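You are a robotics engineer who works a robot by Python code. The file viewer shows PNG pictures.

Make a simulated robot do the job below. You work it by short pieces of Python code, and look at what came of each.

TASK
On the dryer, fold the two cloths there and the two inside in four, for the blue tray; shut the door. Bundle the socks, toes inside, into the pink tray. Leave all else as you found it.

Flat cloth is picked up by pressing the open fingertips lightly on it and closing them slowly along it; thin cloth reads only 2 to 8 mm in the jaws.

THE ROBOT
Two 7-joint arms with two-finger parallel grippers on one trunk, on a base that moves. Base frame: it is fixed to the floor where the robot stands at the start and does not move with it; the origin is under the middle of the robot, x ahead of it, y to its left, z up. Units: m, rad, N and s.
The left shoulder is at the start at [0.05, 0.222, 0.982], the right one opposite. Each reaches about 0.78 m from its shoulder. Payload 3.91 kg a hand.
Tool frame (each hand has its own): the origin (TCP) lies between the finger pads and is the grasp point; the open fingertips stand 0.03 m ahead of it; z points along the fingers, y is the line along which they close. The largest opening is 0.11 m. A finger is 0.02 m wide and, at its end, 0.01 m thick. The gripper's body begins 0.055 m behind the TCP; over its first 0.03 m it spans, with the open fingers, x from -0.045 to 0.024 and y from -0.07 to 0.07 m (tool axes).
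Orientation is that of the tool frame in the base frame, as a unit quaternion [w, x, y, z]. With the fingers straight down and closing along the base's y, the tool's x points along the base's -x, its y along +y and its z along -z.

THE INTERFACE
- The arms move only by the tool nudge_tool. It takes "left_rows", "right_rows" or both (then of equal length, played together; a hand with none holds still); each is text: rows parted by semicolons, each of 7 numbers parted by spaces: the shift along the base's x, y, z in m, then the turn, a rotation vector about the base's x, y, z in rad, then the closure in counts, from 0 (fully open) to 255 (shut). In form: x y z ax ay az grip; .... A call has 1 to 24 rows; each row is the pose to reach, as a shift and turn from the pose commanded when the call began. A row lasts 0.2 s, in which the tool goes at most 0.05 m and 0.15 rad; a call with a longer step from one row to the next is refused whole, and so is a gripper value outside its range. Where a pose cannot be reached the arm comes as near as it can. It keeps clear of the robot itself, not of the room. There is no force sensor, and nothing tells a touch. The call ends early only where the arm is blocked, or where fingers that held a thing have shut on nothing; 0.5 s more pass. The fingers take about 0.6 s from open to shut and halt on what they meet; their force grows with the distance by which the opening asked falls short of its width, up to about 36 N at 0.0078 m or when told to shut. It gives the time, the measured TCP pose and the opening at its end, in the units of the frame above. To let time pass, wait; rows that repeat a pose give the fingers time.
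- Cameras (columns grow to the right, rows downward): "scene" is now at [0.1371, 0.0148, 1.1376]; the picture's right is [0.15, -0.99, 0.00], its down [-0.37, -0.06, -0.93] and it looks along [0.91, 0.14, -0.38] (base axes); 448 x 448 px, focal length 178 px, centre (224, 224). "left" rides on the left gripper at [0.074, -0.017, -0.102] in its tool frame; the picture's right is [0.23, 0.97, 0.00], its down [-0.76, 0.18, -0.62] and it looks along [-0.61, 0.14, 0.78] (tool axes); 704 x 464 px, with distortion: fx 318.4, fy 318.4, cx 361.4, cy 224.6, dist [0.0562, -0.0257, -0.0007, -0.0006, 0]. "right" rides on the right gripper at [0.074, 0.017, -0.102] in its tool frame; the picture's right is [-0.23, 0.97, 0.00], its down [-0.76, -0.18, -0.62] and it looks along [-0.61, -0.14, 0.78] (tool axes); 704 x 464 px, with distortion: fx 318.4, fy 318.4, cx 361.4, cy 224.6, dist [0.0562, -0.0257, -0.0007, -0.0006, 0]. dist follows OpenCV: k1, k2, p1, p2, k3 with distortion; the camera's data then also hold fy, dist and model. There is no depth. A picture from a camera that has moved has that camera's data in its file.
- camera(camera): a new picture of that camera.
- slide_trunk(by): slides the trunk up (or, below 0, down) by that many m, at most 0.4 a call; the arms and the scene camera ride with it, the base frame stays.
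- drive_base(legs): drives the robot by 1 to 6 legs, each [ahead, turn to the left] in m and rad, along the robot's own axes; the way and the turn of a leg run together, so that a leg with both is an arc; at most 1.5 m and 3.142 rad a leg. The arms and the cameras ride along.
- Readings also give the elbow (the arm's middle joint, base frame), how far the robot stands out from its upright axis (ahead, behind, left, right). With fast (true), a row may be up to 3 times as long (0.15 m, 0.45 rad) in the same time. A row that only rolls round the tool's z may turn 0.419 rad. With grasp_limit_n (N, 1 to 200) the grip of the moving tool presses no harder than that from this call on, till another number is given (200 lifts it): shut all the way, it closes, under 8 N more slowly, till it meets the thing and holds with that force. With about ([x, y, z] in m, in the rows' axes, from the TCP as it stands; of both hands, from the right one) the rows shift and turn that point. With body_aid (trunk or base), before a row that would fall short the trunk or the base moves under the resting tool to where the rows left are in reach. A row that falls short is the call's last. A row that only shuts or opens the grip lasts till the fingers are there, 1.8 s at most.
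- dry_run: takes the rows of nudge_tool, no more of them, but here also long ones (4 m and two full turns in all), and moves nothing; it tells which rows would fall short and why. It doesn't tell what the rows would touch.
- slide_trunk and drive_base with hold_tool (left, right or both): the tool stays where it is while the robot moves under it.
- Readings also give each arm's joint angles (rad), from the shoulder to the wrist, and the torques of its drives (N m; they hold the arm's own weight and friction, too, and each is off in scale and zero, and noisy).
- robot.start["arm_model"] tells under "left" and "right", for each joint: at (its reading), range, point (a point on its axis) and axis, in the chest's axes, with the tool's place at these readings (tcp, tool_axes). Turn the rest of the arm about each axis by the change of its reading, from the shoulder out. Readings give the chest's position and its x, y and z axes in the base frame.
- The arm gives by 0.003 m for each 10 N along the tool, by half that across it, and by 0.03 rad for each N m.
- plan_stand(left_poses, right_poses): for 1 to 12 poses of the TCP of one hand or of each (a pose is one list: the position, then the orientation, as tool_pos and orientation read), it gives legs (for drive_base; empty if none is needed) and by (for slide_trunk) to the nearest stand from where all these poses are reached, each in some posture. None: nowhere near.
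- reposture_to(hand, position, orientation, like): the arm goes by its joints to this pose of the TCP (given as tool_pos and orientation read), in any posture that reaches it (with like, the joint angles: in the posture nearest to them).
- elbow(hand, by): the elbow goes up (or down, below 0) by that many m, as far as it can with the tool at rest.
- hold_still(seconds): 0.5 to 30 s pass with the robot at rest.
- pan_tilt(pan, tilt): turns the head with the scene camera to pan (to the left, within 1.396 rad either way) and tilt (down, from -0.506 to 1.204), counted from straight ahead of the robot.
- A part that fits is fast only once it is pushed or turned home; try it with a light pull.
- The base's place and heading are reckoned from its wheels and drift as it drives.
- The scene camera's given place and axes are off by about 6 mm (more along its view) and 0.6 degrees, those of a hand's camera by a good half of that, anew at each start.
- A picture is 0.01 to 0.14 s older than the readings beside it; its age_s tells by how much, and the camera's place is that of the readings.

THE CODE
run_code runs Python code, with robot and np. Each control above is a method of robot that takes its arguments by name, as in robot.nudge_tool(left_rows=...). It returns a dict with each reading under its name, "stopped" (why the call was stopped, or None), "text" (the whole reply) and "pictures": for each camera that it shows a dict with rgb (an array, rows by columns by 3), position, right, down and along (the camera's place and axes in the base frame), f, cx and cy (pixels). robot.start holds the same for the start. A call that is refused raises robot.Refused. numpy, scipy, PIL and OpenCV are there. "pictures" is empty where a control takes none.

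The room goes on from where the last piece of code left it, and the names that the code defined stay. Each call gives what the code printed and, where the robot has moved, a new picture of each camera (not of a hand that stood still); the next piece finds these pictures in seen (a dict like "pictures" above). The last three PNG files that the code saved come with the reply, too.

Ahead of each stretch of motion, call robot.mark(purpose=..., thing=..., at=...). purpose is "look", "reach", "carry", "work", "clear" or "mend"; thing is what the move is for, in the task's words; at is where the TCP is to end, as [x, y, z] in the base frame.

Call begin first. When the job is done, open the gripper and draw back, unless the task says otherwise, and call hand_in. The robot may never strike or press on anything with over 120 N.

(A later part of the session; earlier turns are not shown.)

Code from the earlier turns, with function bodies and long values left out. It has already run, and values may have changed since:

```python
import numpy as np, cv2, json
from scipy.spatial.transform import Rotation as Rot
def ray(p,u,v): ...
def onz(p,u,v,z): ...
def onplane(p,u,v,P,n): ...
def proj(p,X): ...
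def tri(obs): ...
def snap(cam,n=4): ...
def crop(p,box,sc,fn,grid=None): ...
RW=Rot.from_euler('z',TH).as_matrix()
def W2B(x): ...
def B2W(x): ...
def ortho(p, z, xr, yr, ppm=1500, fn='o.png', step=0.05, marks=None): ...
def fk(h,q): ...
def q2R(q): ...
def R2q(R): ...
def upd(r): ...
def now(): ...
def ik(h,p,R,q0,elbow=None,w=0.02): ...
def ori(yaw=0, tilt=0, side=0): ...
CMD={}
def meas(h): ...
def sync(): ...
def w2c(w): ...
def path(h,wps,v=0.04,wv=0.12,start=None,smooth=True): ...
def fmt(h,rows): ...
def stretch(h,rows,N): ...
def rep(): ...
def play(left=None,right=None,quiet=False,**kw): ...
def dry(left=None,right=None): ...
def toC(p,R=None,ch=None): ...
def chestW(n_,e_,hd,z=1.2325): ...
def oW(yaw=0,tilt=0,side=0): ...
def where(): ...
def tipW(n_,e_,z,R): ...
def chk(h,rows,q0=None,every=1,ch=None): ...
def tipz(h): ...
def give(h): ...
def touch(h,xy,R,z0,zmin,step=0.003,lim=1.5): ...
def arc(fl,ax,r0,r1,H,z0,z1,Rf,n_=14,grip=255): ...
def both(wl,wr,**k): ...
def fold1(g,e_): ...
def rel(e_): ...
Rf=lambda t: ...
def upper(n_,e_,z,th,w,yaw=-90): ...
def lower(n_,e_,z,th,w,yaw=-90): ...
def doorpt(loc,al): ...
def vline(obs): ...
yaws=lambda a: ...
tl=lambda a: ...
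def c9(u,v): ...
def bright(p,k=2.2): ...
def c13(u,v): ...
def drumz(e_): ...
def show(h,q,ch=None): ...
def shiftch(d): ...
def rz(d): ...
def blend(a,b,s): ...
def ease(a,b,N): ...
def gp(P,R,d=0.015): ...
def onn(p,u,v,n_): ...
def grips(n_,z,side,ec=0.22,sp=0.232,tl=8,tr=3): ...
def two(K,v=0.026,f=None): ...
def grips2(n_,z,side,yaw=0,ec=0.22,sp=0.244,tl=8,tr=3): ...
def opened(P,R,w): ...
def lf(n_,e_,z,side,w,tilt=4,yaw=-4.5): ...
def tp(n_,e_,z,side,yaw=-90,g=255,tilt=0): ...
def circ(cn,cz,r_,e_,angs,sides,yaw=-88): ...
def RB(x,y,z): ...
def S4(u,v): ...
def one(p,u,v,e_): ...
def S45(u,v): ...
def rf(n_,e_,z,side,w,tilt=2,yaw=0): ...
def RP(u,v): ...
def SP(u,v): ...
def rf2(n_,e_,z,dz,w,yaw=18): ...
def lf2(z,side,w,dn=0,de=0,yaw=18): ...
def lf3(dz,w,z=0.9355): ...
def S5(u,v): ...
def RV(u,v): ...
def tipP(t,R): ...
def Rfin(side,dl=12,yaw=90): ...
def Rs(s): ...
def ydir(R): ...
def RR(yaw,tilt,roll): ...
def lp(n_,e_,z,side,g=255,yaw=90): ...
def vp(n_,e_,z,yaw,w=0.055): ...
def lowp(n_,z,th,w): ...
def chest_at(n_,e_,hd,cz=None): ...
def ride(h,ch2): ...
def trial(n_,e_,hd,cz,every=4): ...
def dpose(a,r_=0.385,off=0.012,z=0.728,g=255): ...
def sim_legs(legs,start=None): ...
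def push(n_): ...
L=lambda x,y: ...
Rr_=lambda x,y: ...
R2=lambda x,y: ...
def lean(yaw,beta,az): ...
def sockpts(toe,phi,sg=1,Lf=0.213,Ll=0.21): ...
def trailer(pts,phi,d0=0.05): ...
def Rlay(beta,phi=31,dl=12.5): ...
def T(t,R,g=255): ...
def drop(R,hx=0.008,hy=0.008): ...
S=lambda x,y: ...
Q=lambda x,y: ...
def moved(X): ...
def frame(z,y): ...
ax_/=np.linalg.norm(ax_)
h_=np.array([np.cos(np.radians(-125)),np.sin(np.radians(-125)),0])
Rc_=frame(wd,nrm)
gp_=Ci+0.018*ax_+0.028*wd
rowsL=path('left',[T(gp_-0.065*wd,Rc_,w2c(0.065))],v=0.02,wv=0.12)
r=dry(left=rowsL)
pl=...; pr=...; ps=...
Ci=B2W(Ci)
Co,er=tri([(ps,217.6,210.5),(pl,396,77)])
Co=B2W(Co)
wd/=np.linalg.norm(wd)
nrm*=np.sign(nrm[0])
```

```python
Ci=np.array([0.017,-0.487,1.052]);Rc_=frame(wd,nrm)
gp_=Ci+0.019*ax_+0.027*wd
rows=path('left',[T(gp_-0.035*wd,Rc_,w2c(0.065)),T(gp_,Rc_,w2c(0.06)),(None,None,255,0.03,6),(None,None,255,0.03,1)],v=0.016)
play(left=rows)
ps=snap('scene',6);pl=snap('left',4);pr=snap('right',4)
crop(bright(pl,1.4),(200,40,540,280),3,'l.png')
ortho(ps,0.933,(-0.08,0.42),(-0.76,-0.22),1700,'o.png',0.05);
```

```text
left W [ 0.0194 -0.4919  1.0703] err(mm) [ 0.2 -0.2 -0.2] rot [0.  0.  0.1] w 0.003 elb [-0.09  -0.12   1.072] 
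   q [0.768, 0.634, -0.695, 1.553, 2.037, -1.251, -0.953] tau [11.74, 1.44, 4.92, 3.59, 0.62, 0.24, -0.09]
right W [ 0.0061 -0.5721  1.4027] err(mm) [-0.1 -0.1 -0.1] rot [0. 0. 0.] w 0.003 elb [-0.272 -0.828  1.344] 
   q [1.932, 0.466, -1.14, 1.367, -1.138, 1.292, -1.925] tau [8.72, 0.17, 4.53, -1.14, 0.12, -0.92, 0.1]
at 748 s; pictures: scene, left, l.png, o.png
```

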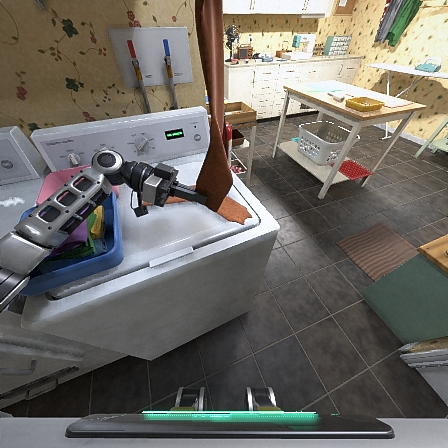

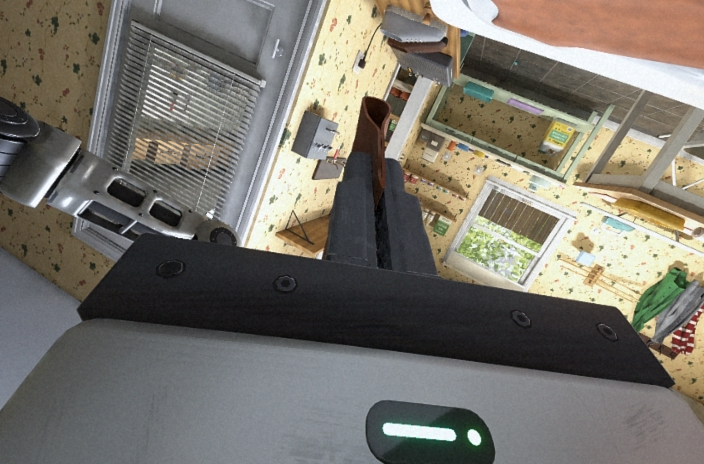

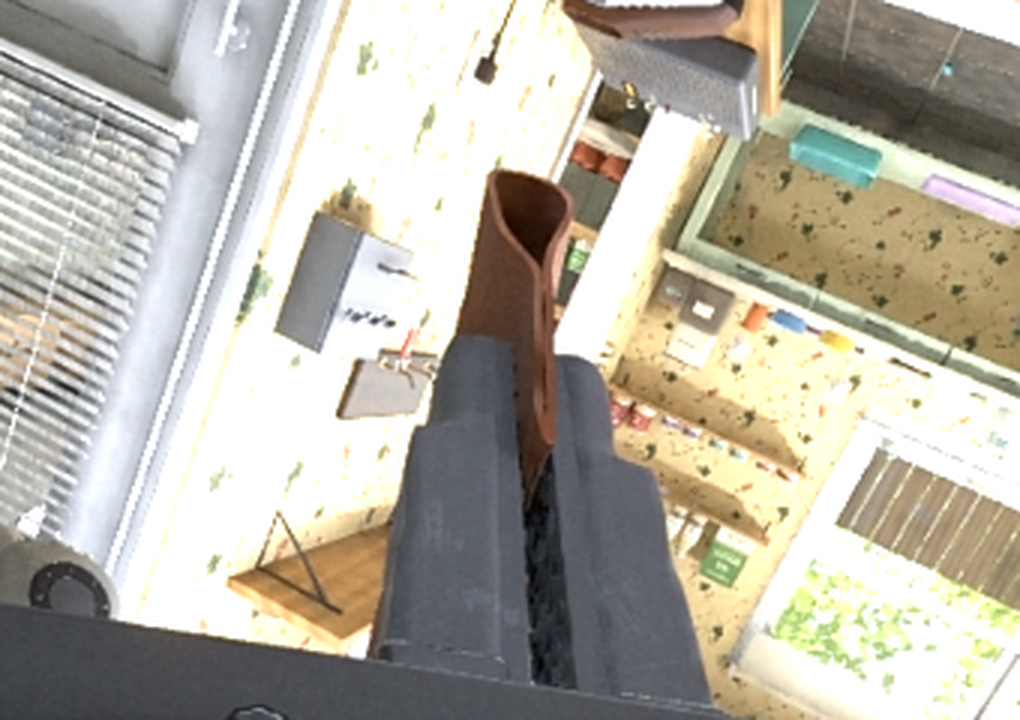

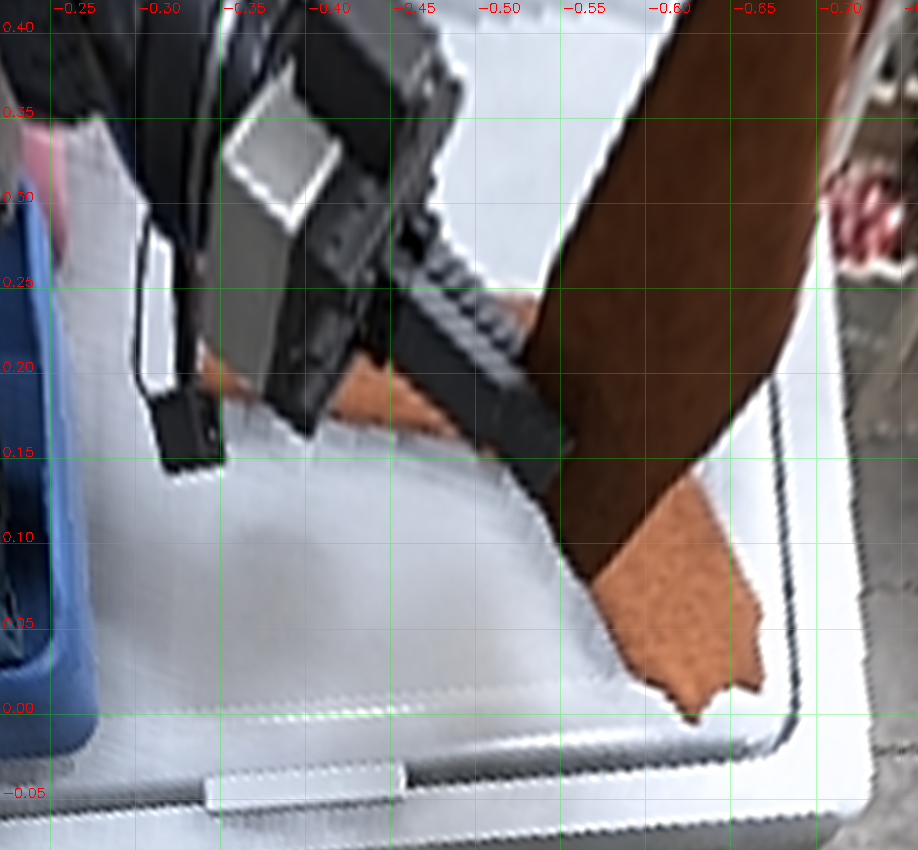

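```python
G1=np.array([0.051,-0.620,0]);G2=np.array([0.222,-0.357,0])
Ld=(G2-G1)/np.linalg.norm(G2-G1);Pd=np.array([Ld[1],-Ld[0],0]);print(Ld,Pd)
def aboutL(psi): return RW@Rot.from_rotvec(Ld*np.radians(psi)).as_matrix()@RW.T
RLf=aboutL(58)@oW(-98,0,90);RRf=aboutL(55)@oW(-59,0,72)
print(RLf[:,2]@RW,RLf[:,1]@RW,RRf[:,2]@RW,RRf[:,1]@RW)
def tipof(h): P,R=CMD[h];return B2W(P+0.03*R[:,2])
l0=tipof('left');r0=tipof('right');Rl0=CMD['left'][1];Rr0=CMD['right'][1]
l1=G2+0.115*Pd+[0,0,1.095];r1=G1+0.115*Pd+[0,0,1.095]
N=24;rowsL=[];rowsR=[]
for i in range(1,N+1):
    s=0.5-0.5*np.cos(np.pi*i/N);s=0.5*s+0.5*i/N
    m=(l0+r0)/2*(1-s)+(l1+r1)/2*s+np.array([0,0,0.03*np.sin(np.pi*s)]);d=(l0-r0)*(1-s)+(l1-r1)*s
    dist=np.linalg.norm(l0-r0)*(1-s)+np.linalg.norm(l1-r1)*s-0.02*np.sin(np.pi*s);d*=dist/np.linalg.norm(d)
    rowsL.append(T(m+d/2,blend((l0,Rl0,0),(l0,RLf,0),s)[1]));rowsR.append(T(m-d/2,blend((l0,Rr0,0),(l0,RRf,0),s)[1]))
chk('left',rowsL,every=4);chk('right',rowsR,every=4)
r=dry(left=rowsL,right=rowsR)
```

```text
[0.5451 0.8384 0.    ] [ 0.8384 -0.5451  0.    ]
[ 0.6332  0.093  -0.7684] [ 0.711  -0.4623  0.5299] [ 0.4541  0.7246 -0.5184] [ 0.8696 -0.2341  0.4347]
0 [ 0.026 -0.489  1.072] [ 0.8   0.64 -0.71  1.55  2.01 -1.26 -0.95] err 0.0000 0.000 elb [-0.09 -0.12  1.08]
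4 [ 0.065 -0.475  1.081] [ 0.95  0.66 -0.77  1.48  1.87 -1.34 -0.93] err 0.0000 0.000 elb [-0.07 -0.12  1.11]
8 [ 0.123 -0.452  1.097] [ 1.16  0.65 -0.86  1.36  1.67 -1.45 -0.96] err 0.0000 0.000 elb [-0.04 -0.13  1.15]
12 [ 0.188 -0.428  1.116] [ 1.36  0.59 -1.    1.21  1.41 -1.51 -1.06] err 0.0000 0.000 elb [-0.03 -0.16  1.2 ]
16 [ 0.243 -0.419  1.127] [ 1.48  0.5  -1.14  1.07  1.14 -1.47 -1.13] err 0.0000 0.000 elb [-0.02 -0.19  1.22]
20 [ 0.281 -0.42   1.124] [ 1.52  0.4  -1.28  0.95  0.92 -1.39 -1.13] err 0.0000 0.000 elb [-0.02 -0.22  1.23]
23 [ 0.299 -0.422  1.118] [ 1.52  0.34 -1.35  0.87  0.81 -1.33 -1.12] err 0.0000 0.000 elb [-0.02 -0.23  1.23]
0 [ 0.009 -0.575  1.401] [ 1.93  0.47 -1.14  1.35 -1.13  1.29 -1.92] err 0.0000 0.000 elb [-0.27 -0.83  1.34]
4 [ 0.025 -0.597  1.387] [ 1.89  0.48 -1.15  1.29 -1.11  1.29 -1.86] err 0.0000 0.000 elb [-0.27 -0.83  1.33]
8 [ 0.044 -0.631  1.355] [ 1.82  0.51 -1.17  1.24 -1.07  1.28 -1.79] err 0.0000 0.000 elb [-0.27 -0.84  1.31]
12 [ 0.065 -0.668  1.291] [ 1.69  0.57 -1.2   1.2  -1.04  1.24 -1.73] err 0.0000 0.000 elb [-0.28 -0.85  1.28]
16 [ 0.091 -0.692  1.21 ] [ 1.54  0.55 -1.23  1.1  -1.    1.17 -1.71] err 0.0000 0.000 elb [-0.27 -0.85  1.24]
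20 [ 0.119 -0.701  1.143] [ 1.44  0.46 -1.24  0.9  -0.97  1.15 -1.73] err 0.0000 0.000 elb [-0.25 -0.83  1.21]
23 [ 0.134 -0.704  1.111] [ 1.4   0.38 -1.24  0.74 -0.94  1.16 -1.76] err 0.0000 0.000 elb [-0.24 -0.81  1.2 ]
every row is in reach
at 748 s; pictures: scene
```

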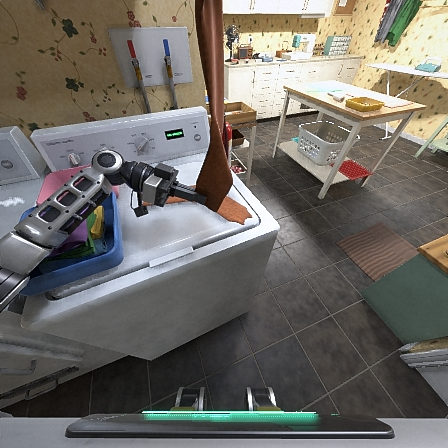

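```python
robot.mark(purpose='carry',thing='right sock',at=[float(v) for v in rowsL[-1][0]])
play(left=rowsL,right=rowsR)
ps=snap('scene',6);pl=snap('left',4);pr=snap('right',4)
crop(bright(ps,1.1),(110,90,290,250),5.5,'s.png')
```

```text
left W [ 0.2995 -0.4221  1.1184] err(mm) [0.1 0.4 0.3] rot [-0.1 -0.2 -0.2] w 0.003 elb [-0.021 -0.233  1.228] 
   q [1.518, 0.346, -1.335, 0.883, 0.799, -1.333, -1.124] tau [16.84, -0.4, 3.97, 1.1, -0.72, 0.21, -0.15]
right W [ 0.1346 -0.7047  1.1102] err(mm) [ 0.9 -0.2 -0.4] rot [-0.1  0.2  0.1] w 0.003 elb [-0.238 -0.812  1.195] 
   q [1.391, 0.374, -1.199, 0.73, -0.979, 1.175, -1.747] tau [11.66, 0.45, 3.96, 3.47, 0.62, -0.46, 0.21]
at 755 s; pictures: scene, right, left, s.png
```

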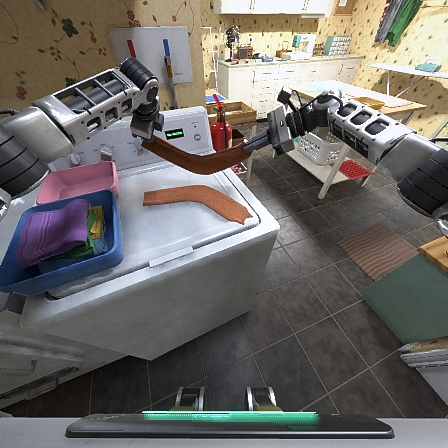

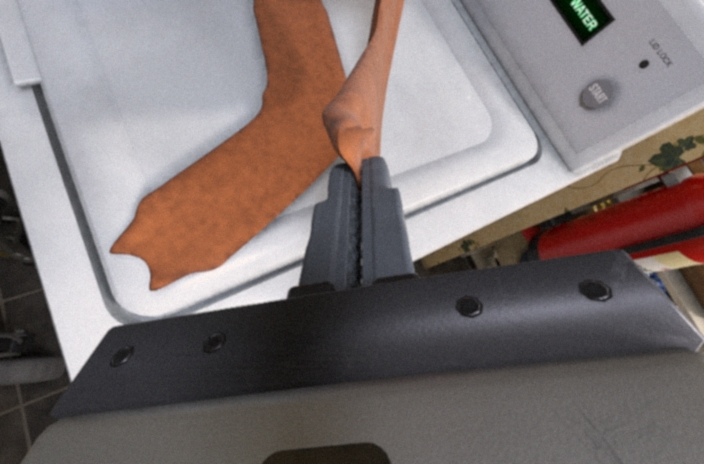

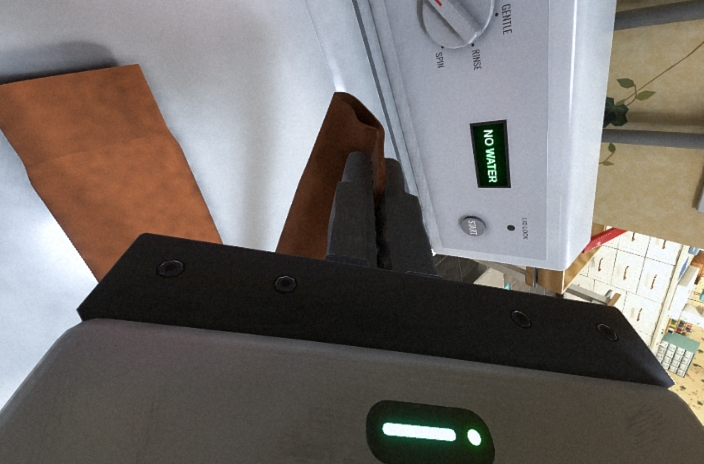

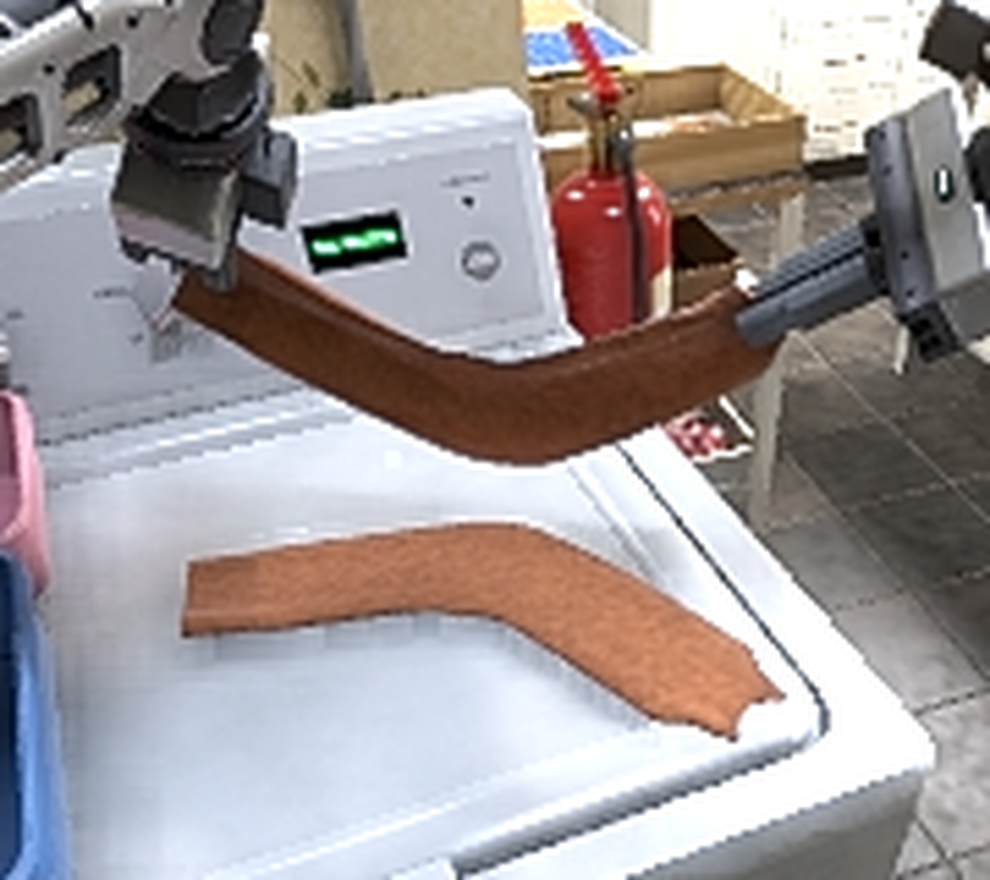

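```python
o,d=ray(ps,204.5,174.3);o=B2W(o);d=d@RW
for t in np.arange(0.62,0.76,0.02):
    X=o+t*d;rel=X-r1;print(X.round(3),'along %.3f out %.3f down %.3f r %.3f'%(rel@Ld,rel@Pd,-rel[2],np.hypot(rel@Pd,rel[2])))
def laypose(out,z,psi,sl,sr,tl):
    a=T(G2+out*Pd+[0,0,z],aboutL(psi)@oW(-98,tl,sl));b=T(G1+out*Pd+[0,0,z],aboutL(psi)@oW(-59,0,sr));return a,b
K=[(0.105,1.068,52,90,72,0),(0.085,1.052,42,85,68,0),(0.055,1.028,30,74,62,2),(0.028,0.998,18,60,54,5),(0.009,0.97,8,46,45,8),(0.002,0.955,3,39,39,10)]
rowsL,rowsR=two(K,v=0.014,f=laypose)
print(len(rowsL));chk('left',rowsL,every=4);chk('right',rowsR,every=4)
r=dry(left=rowsL,right=rowsR)
```

```text
[ 0.18  -0.561  1.014] along 0.120 out -0.039 down 0.081 r 0.090
[ 0.197 -0.565  1.003] along 0.125 out -0.023 down 0.092 r 0.095
[ 0.213 -0.569  0.992] along 0.131 out -0.007 down 0.103 r 0.103
[ 0.229 -0.573  0.981] along 0.137 out 0.009 down 0.114 r 0.114
[ 0.246 -0.576  0.97 ] along 0.143 out 0.024 down 0.125 r 0.127
[ 0.262 -0.58   0.959] along 0.149 out 0.040 down 0.136 r 0.141
[ 0.278 -0.584  0.949] along 0.154 out 0.056 down 0.146 r 0.157
[ 0.295 -0.587  0.938] along 0.160 out 0.072 down 0.157 r 0.173
16
0 [ 0.296 -0.42   1.109] [ 1.49  0.38 -1.34  0.96  0.77 -1.32 -1.06] err 0.0000 0.000 elb [-0.02 -0.22  1.22]
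4 [ 0.271 -0.404  1.072] [ 1.36  0.57 -1.35  1.3   0.61 -1.25 -0.77] err 0.0000 0.000 elb [-0.03 -0.17  1.19]
8 [ 0.239 -0.381  1.039] [ 1.25  0.69 -1.31  1.5   0.58 -1.25 -0.56] err 0.0000 0.000 elb [-0.04 -0.13  1.17]
12 [ 0.216 -0.362  1.002] [ 1.15  0.8  -1.27  1.57  0.69 -1.16 -0.48] err 0.0000 0.000 elb [-0.06 -0.1   1.15]
15 [ 0.207 -0.352  0.979] [ 1.09  0.85 -1.24  1.57  0.81 -1.05 -0.5 ] err 0.0000 0.000 elb [-0.07 -0.08  1.15]
0 [ 0.131 -0.702  1.102] [ 1.36  0.4  -1.2   0.79 -0.99  1.13 -1.75] err 0.0000 0.000 elb [-0.24 -0.82  1.19]
4 [ 0.107 -0.686  1.069] [ 1.28  0.53 -1.24  1.09 -1.09  0.95 -1.78] err 0.0000 0.000 elb [-0.27 -0.84  1.17]
8 [ 0.074 -0.663  1.037] [ 1.26  0.63 -1.35  1.39 -1.31  0.78 -1.73] err 0.0000 0.000 elb [-0.3  -0.86  1.16]
12 [ 0.048 -0.642  1.001] [ 1.29  0.65 -1.5   1.57 -1.64  0.72 -1.54] err 0.0000 0.000 elb [-0.3  -0.87  1.17]
15 [ 0.038 -0.631  0.979] [ 1.31  0.61 -1.57  1.63 -1.86  0.78 -1.39] err 0.0000 0.000 elb [-0.29 -0.86  1.17]
every row is in reach
at 755 s; pictures: scene
```

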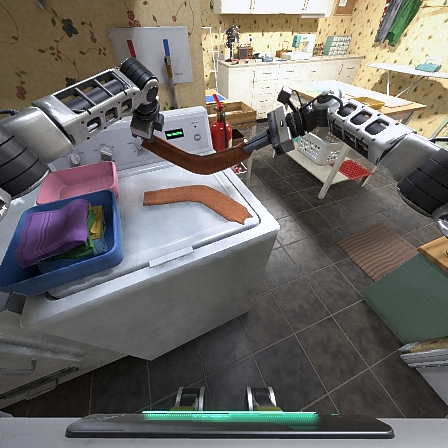

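```python
robot.mark(purpose='carry',thing='right sock',at=[float(v) for v in rowsL[-1][0]])
play(left=rowsL,right=rowsR)
ps=snap('scene',6);pl=snap('left',4);pr=snap('right',4)
crop(bright(ps,1.0),(110,130,290,270),5.5,'s.png')
ortho(ps,0.935,(-0.08,0.42),(-0.76,-0.22),1700,'o.png',0.05);
```

```text
left W [ 0.2071 -0.3523  0.9788] err(mm) [ 0.5 -0.1 -0.1] rot [ 0.2 -0.1 -0. ] w 0.003 elb [-0.067 -0.079  1.15 ] 
   q [1.103, 0.852, -1.255, 1.567, 0.808, -1.047, -0.496] tau [12.78, 1.48, 6.27, 1.88, -0.54, 0.07, -0.13]
right W [ 0.0385 -0.6314  0.9793] err(mm) [1.  0.  0.6] rot [0.  0.1 0.1] w 0.003 elb [-0.288 -0.861  1.188] 
   q [1.375, 0.607, -1.66, 1.62, -1.82, 0.726, -1.368] tau [8.82, 0.91, 5.58, 2.04, -0.15, -0.79, 0.13]
at 758 s; pictures: scene, right, left, s.png, o.png
```

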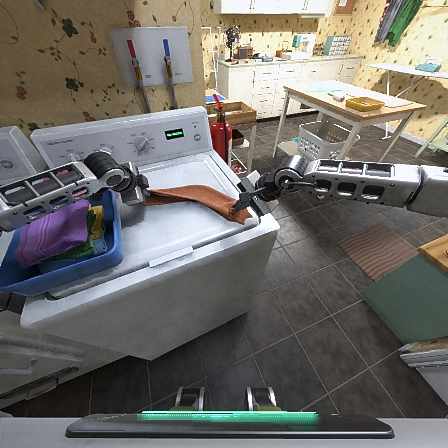

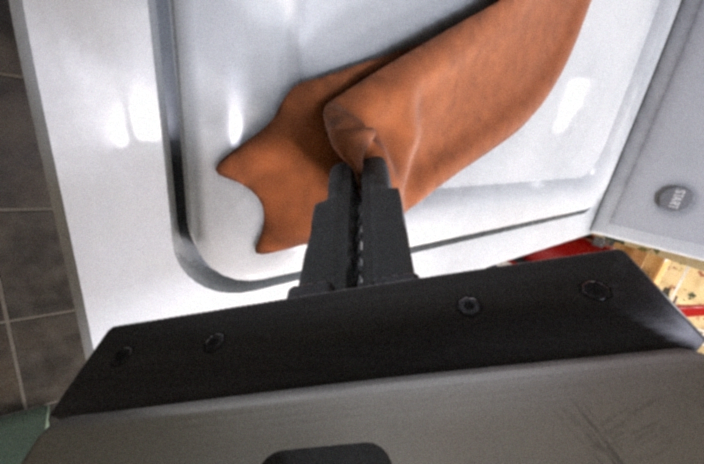

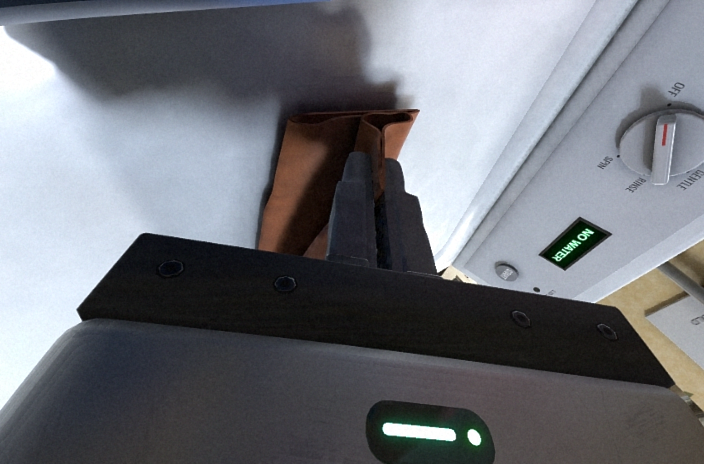

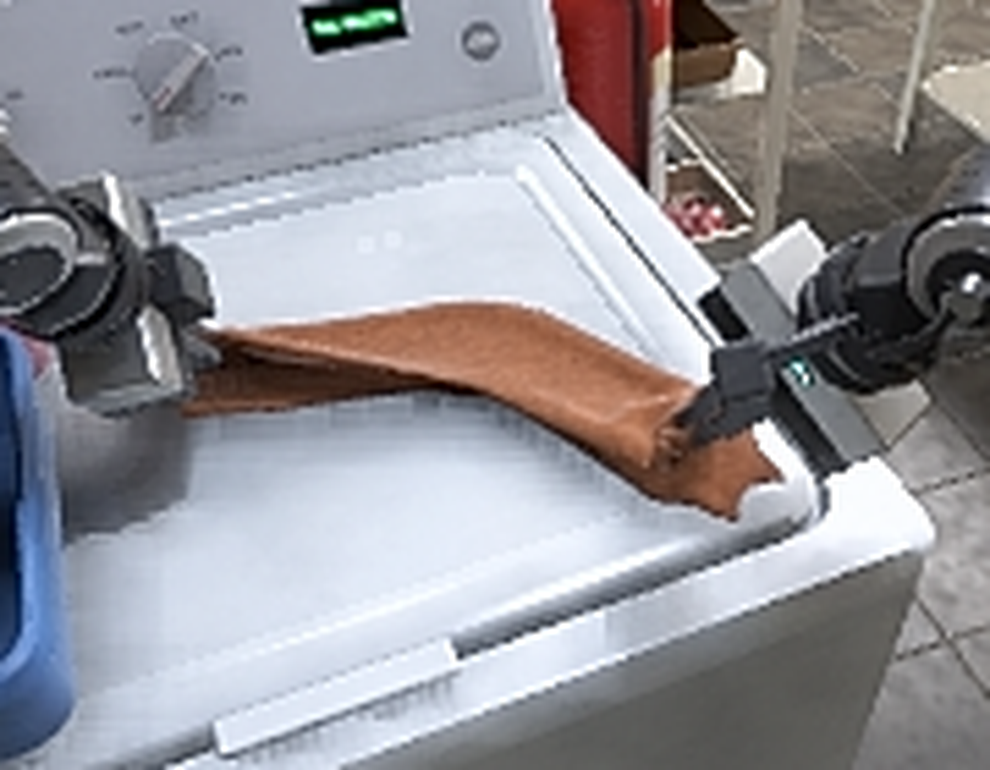

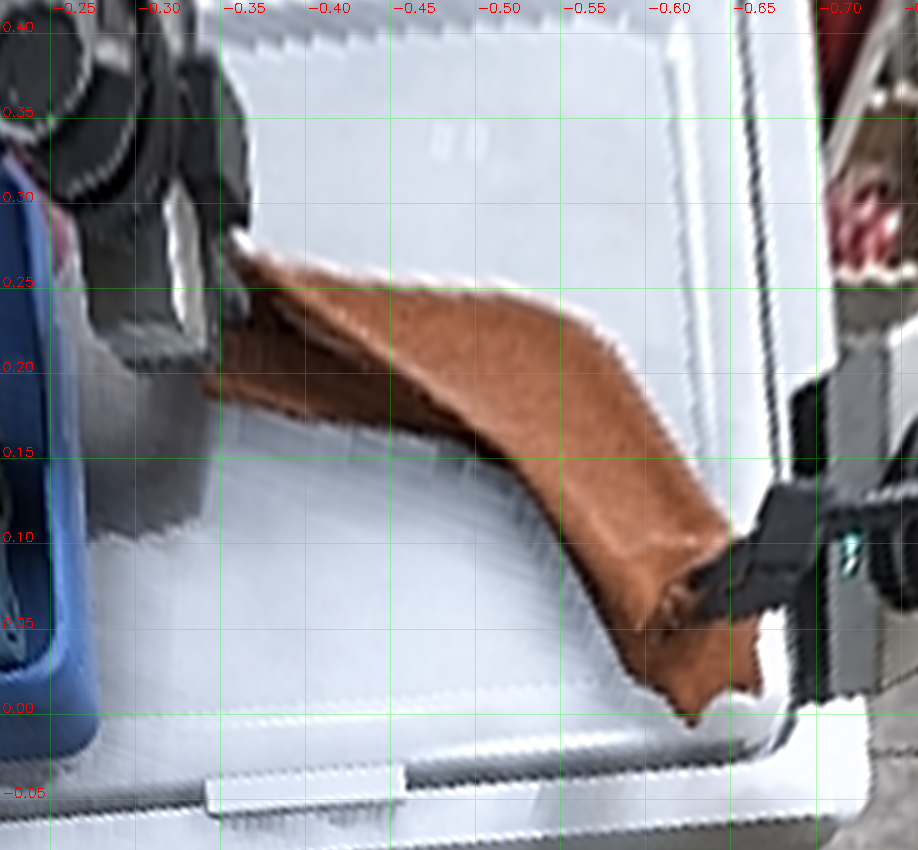

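```python
a,b=laypose(-0.002,0.944,0,38,38,10)
play(left=path('left',[a],v=0.006),right=path('right',[b],v=0.006),quiet=True)
def slip(k,w,back,fin):
    P,R,_=k;Po=P+R[:,1]*(w-0.003)/2;g_=w2c(w);bk=RW@np.array([*back,0])
    return [(Po,R,g_,0.004,3),(Po,R,g_,0.03,1),(Po+0.025*bk+[0,0,0.003],R,g_,0.009),(Po+0.045*bk+[0,0,0.015],R,g_,0.013),(Po+0.05*bk+[0,0,0.04],R,g_,0.025),fin]
pkL=(W2B([0.12,-0.31,1.10]),oW(-75,15,25),w2c(0.05))
u31=np.array([np.cos(np.radians(31)),np.sin(np.radians(31))])
pkR=(tipW(0.02,-0.64,1.0,oW(-59,0,8)),oW(-59,0,8),w2c(0.05))
rowsL=path('left',slip(a,0.018,(-0.99,0.1),pkL),v=0.03);rowsR=path('right',slip(b,0.026,-u31,pkR),v=0.02)
r=dry(left=rowsL,right=rowsR)
if 'every row' in r['text']:
    robot.mark(purpose='clear',thing='right sock',at=[float(v) for v in pkR[0]])
    play(left=rowsL,right=rowsR)
    ps=snap('scene',6);pl=snap('left',4);pr=snap('right',4)
    ortho(ps,0.935,(-0.08,0.42),(-0.76,-0.22),1700,'o.png',0.05);
    ortho(pr,0.935,(-0.06,0.16),(-0.74,-0.52),4000,'o2.png',0.02);
```

```text
every row is in reach
left W [ 0.1193 -0.3102  1.1002] err(mm) [-0.7 -0.2  0.2] rot [-0.  -0.2  0.1] w 0.0497 elb [-0.085 -0.033  1.197] 
   q [1.246, 1.052, -1.082, 1.97, 1.086, -1.524, -0.073] tau [10.92, 1.48, 6.06, 0.31, -0.54, 0.07, -0.21]
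right W [ 0.0172 -0.6429  1.0297] err(mm) [ 0.8 -0.7 -0. ] rot [ 0.2 -0.   0. ] w 0.0502 elb [-0.241 -0.821  1.245] 
   q [1.599, 0.408, -1.682, 1.438, -1.548, 1.335, -1.433] tau [9.67, 0.88, 5.15, 0.46, -0.07, -0.32, 0.18]
at 763 s; pictures: scene, right, left, o.png, o2.png
```

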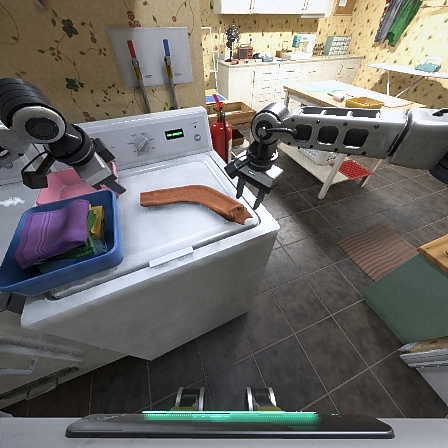

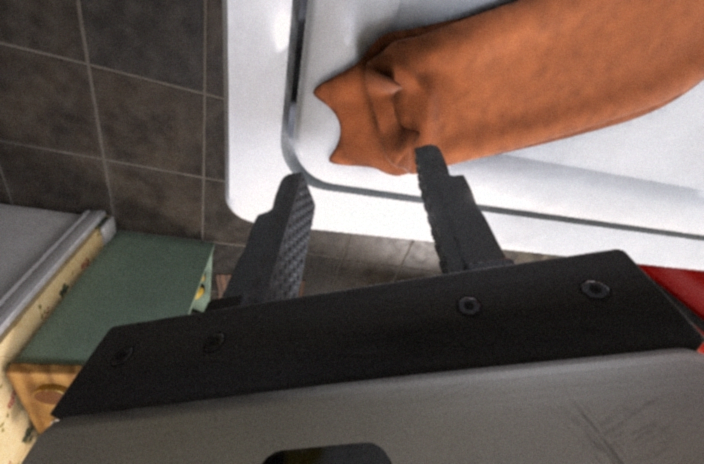

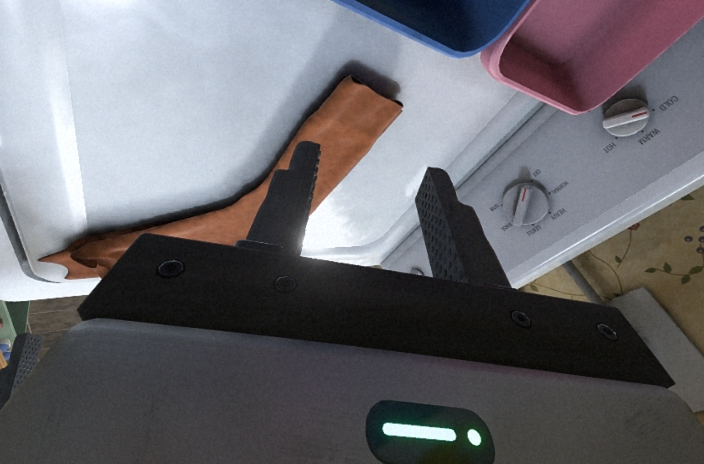

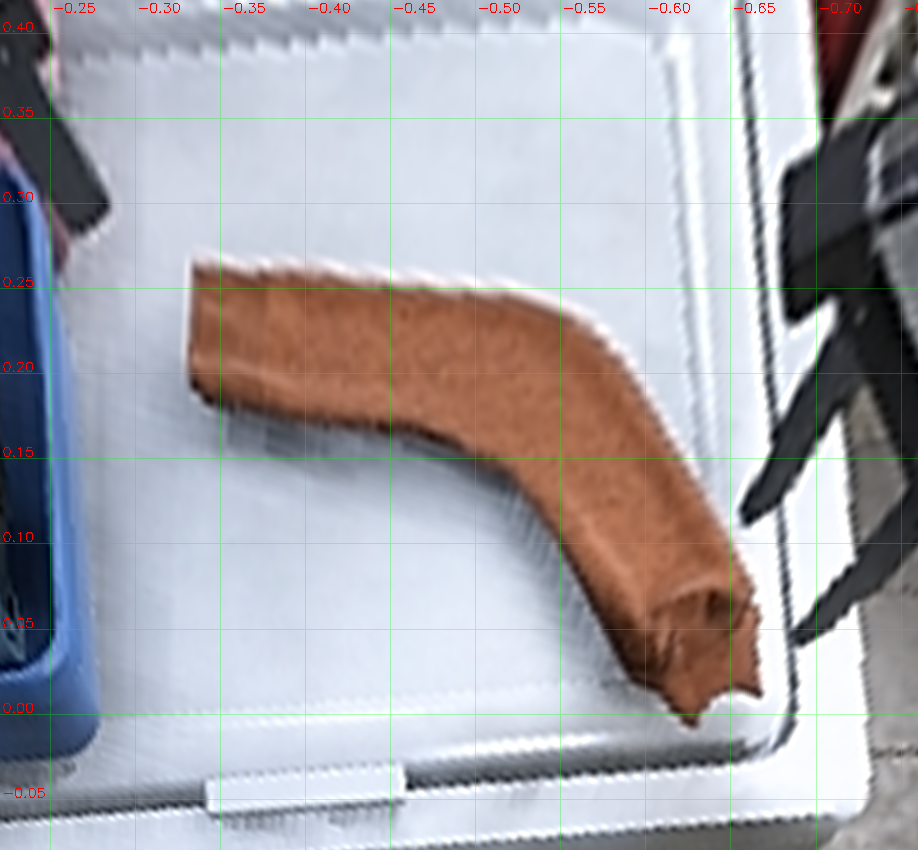

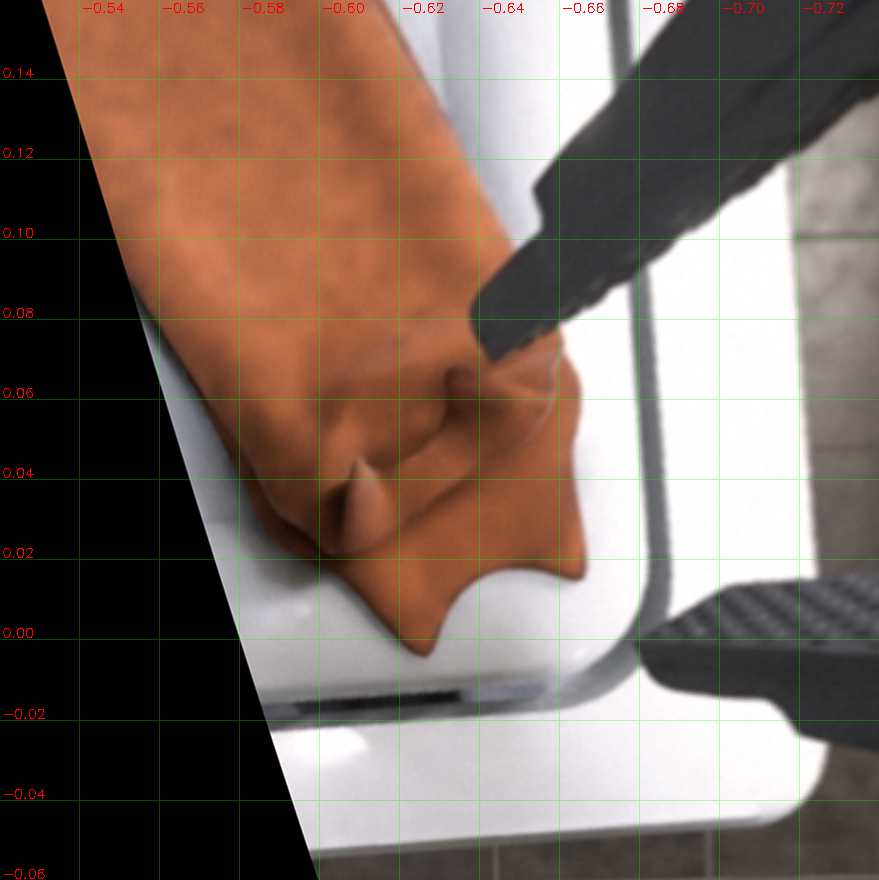

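```python
Hm=np.array([0.0058,-0.646])
def sp(s,w=0): return Hm+s*u31+w*np.array([-u31[1],u31[0]])
print('left')
chk('left',[T((*sp(0.036),0.931),oW(-59,10,0)),T((*sp(0.08),0.99),oW(-59,20,-10)),T((*sp(0.15),0.945),oW(-59,25,-25)),T((*sp(0.125),0.935),oW(-59,15,5)),T((0.17,-0.53,1.02),oW(-35,20,-10)),T((0.198,-0.467,0.955),oW(-8,15,-30)),T((0.225,-0.36,0.931),oW(-8,15,0)),T((0.2,-0.5,0.97),oW(-8,30,20))])
print('right')
chk('right',[T((*sp(0.036),0.931),oW(-59,0,0)),T((*sp(0.10),0.945),oW(-59,0,-5)),T((*sp(0.15),0.945),oW(-59,0,0)),T((*sp(0.15),0.945),oW(-59,0,15))]);
```

```text
left
0 [ 0.034 -0.623  0.961] [ 1.17  0.03 -1.24  1.13  1.02 -1.5   0.33] err 0.0000 0.000 elb [-0.06 -0.32  1.13]
1 [ 0.074 -0.593  1.018] [ 1.17  0.22 -1.07  1.26  1.17 -1.44  0.17] err 0.0000 0.000 elb [-0.04 -0.26  1.13]
2 [ 0.139 -0.552  0.97 ] [ 1.12  0.21 -0.88  0.8   1.4  -1.36 -0.41] err 0.0000 0.000 elb [-0.05 -0.26  1.12]
3 [ 0.107 -0.576  0.964] [ 1.14  0.15 -1.14  1.13  0.9  -1.45  0.18] err 0.0000 0.000 elb [-0.05 -0.28  1.12]
4 [ 0.165 -0.52   1.048] [ 1.2   0.31 -0.91  1.16  1.04 -1.49  0.35] err 0.0000 0.000 elb [-0.04 -0.23  1.15]
5 [ 0.193 -0.451  0.98 ] [ 0.95  0.47 -0.72  1.16  1.16 -1.28  0.49] err 0.0000 0.000 elb [-0.06 -0.18  1.1 ]
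6 [ 0.217 -0.359  0.96 ] [ 1.05  0.53 -0.91  1.13  0.86 -1.48  0.62] err 0.0000 0.000 elb [-0.05 -0.17  1.12]
7 [ 0.185 -0.508  0.994] [ 1.21  0.07 -1.18  0.93  0.45 -1.64  1.04] err 0.0000 0.000 elb [-0.05 -0.31  1.14]
right
0 [ 0.037 -0.627  0.961] [ 1.49  0.2  -1.75  1.14 -1.56  1.36 -1.52] err 0.0000 0.000 elb [-0.21 -0.77  1.21]
1 [ 0.094 -0.593  0.975] [ 1.45 -0.29 -1.72  0.29 -1.52  1.51 -1.88] err 0.0001 0.000 elb [-0.17 -0.63  1.2 ]
2 [ 0.134 -0.569  0.975] [ 1.44 -0.38 -1.68  0.14 -1.53  1.38 -1.94] err 0.0138 0.064 elb [-0.18 -0.6   1.2 ]
3 [ 0.128 -0.573  0.974] [ 1.42 -0.38 -1.62  0.04 -1.46  1.26 -2.06] err 0.0127 0.058 elb [-0.18 -0.6   1.2 ]
at 763 s; pictures: none, as the robot has not moved
```

```python
Rp=oW(-59,8,2.5);cP=sp(0.037)
pkR=(W2B([-0.06,-0.78,1.09]),oW(10,20,25),w2c(0.05))
rowsR=path('right',[pkR],v=0.025,wv=0.14)
rowsL=path('left',[(W2B([0.09,-0.46,1.08]),oW(-65,14,12),w2c(0.07)),T((*cP,0.985),Rp,w2c(0.078)),(*T((*cP,0.952),Rp,w2c(0.078)),0.018)],v=0.03)
rowsR+=[rowsR[-1]]*(len(rowsL)-len(rowsR))
r=dry(left=rowsL,right=rowsR)
if 'every row' in r['text']:
    robot.mark(purpose='reach',thing='socks',at=[float(v) for v in T((*cP,0.932),Rp)[0]])
    play(left=rowsL,right=rowsR)
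    pl=snap('left',4);pr=snap('right',4)
    ortho(pl,0.935,(-0.06,0.16),(-0.74,-0.52),4000,'o2.png',0.02,marks=[sp(-0.002),sp(0.076)]);
```

```text
right hand would fall short: row 10, 11, 12, 13, 14, 15 (row 10: joint 7 at its end (1 is at the shoulder); short by 0.014 m and 0.105 rad; another posture of the arm reaches the last pose; with body_aid the robot looks for a place from which the rows are in reach)
at 763 s; pictures: scene
```

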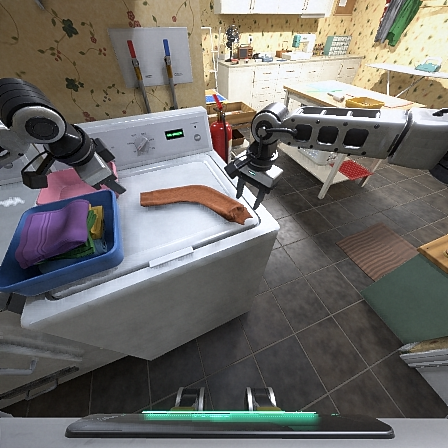

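```python
pkR=(W2B([-0.06,-0.78,1.09]),oW(-15,5,38),w2c(0.05))
rowsR=path('right',[pkR],v=0.025,wv=0.14)
rowsR+=[rowsR[-1]]*(len(rowsL)-len(rowsR))
r=dry(left=rowsL,right=rowsR)
if 'every row' in r['text']:
    robot.mark(purpose='reach',thing='socks',at=[float(v) for v in T((*cP,0.932),Rp)[0]])
    play(left=rowsL,right=rowsR)
    pl=snap('left',4);pr=snap('right',4)
    ortho(pl,0.935,(-0.06,0.16),(-0.74,-0.52),4000,'o2.png',0.02,marks=[sp(-0.002),sp(0.076)]);
```

```text
every row is in reach
left W [ 0.0335 -0.6239  0.9816] err(mm) [-0.8  0.2 -0.1] rot [-0.1 -0.1 -0.1] w 0.0786 elb [-0.058 -0.327  1.148] 
   q [1.243, 0.007, -1.278, 1.115, 1.058, -1.557, 0.354] tau [14.59, -1.41, 4.78, 2.87, -0.25, -0.03, -0.07]
right W [-0.0595 -0.78    1.0905] err(mm) [0.5 0.  0.5] rot [ 0.  -0.2 -0.2] w 0.0502 elb [-0.39  -0.918  1.221] 
   q [1.452, 1.011, -1.4, 1.532, -1.051, 1.299, -2.805] tau [7.94, 1.64, 5.23, 0.91, 0.44, -0.36, 0.15]
at 767 s; pictures: scene, right, left, o2.png
```

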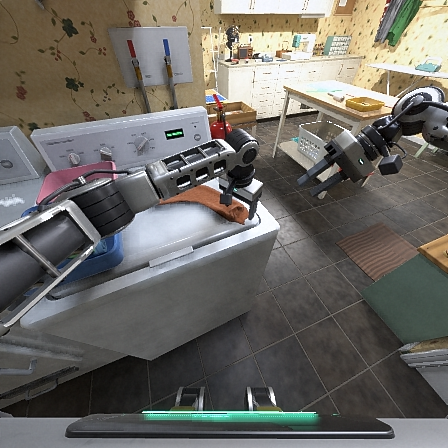

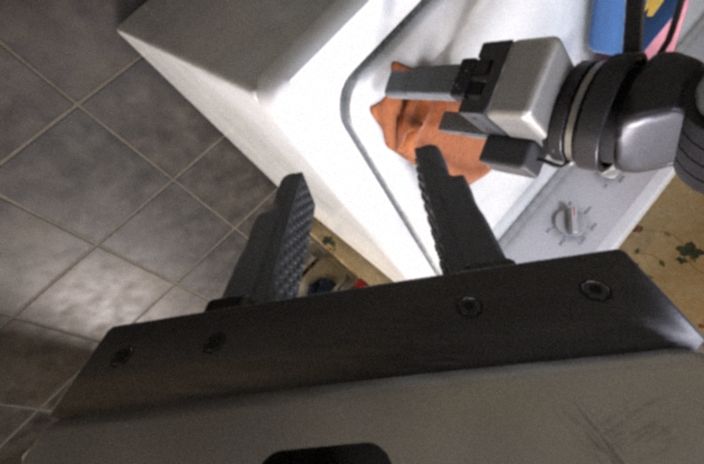

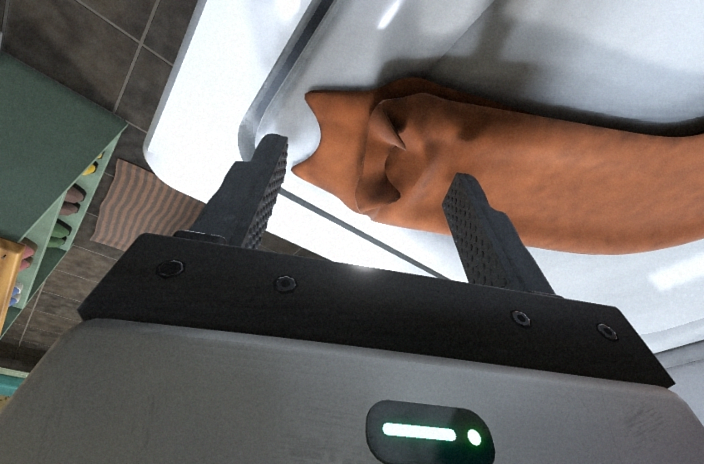

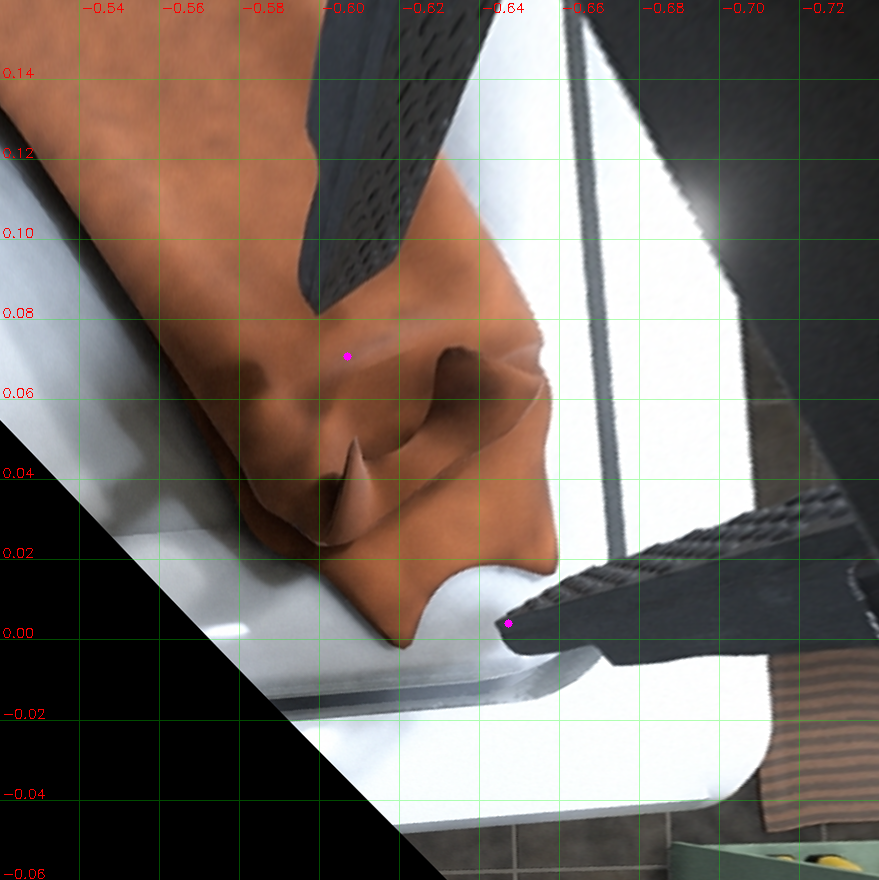

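```python
cP=sp(0.037,0.002)
z=touch('left',cP,Rp,0.9335,0.927,step=0.002,lim=1.2)
pl=snap('left',4);crop(pl,(200,40,560,280),2.8,'l0.png')
zc=tipz('left')
R1=oW(-59,8,1.0)
rows=path('left',[T((*cP,zc-0.0025),R1,255)+(0.04,13),(None,None,255,0.04,1)])
play(left=rows)
pl=snap('left',4);pr=snap('right',4);crop(pl,(200,40,560,280),2.8,'l.png');crop(pr,(340,20,560,200),4.4,'r.png')
```

```text
cmd 0.9335 tip 0.9338 give 0.3 [14.24, -1.82, 4.44, 2.35, -0.27, -0.05, -0.06] [-0.1 -0.1 -0.1]
cmd 0.9315 tip 0.9324 give 0.9 [13.68, -2.55, 4.08, 2.0, -0.21, -0.01, -0.07] [-0.1 -0.1 -0.1]
cmd 0.9295 tip 0.9323 give 2.8 [11.57, -2.11, 3.13, 1.46, -0.15, 0.07, -0.14] [-0.2 -0.2 -0.1]
left W [ 0.0338 -0.622   0.9632] err(mm) [-0.1 -0.1  3.7] rot [-0.2 -0.2 -0.4] w 0.0067 elb [-0.06  -0.324  1.138] 
   q [1.208, 0.012, -1.276, 1.096, 1.052, -1.52, 0.326] tau [11.48, -1.92, 3.46, 2.34, 0.17, -0.17, -0.04]
right W [-0.0597 -0.7799  1.0907] err(mm) [0.3 0.1 0.7] rot [-0.1 -0.3 -0.1] w 0.0502 elb [-0.39  -0.918  1.221] 
   q [1.452, 1.011, -1.4, 1.532, -1.051, 1.299, -2.805] tau [8.02, 1.13, 5.3, 0.97, 0.45, -0.35, 0.13]
at 771 s; pictures: scene, left, l0.png, l.png, r.png
```

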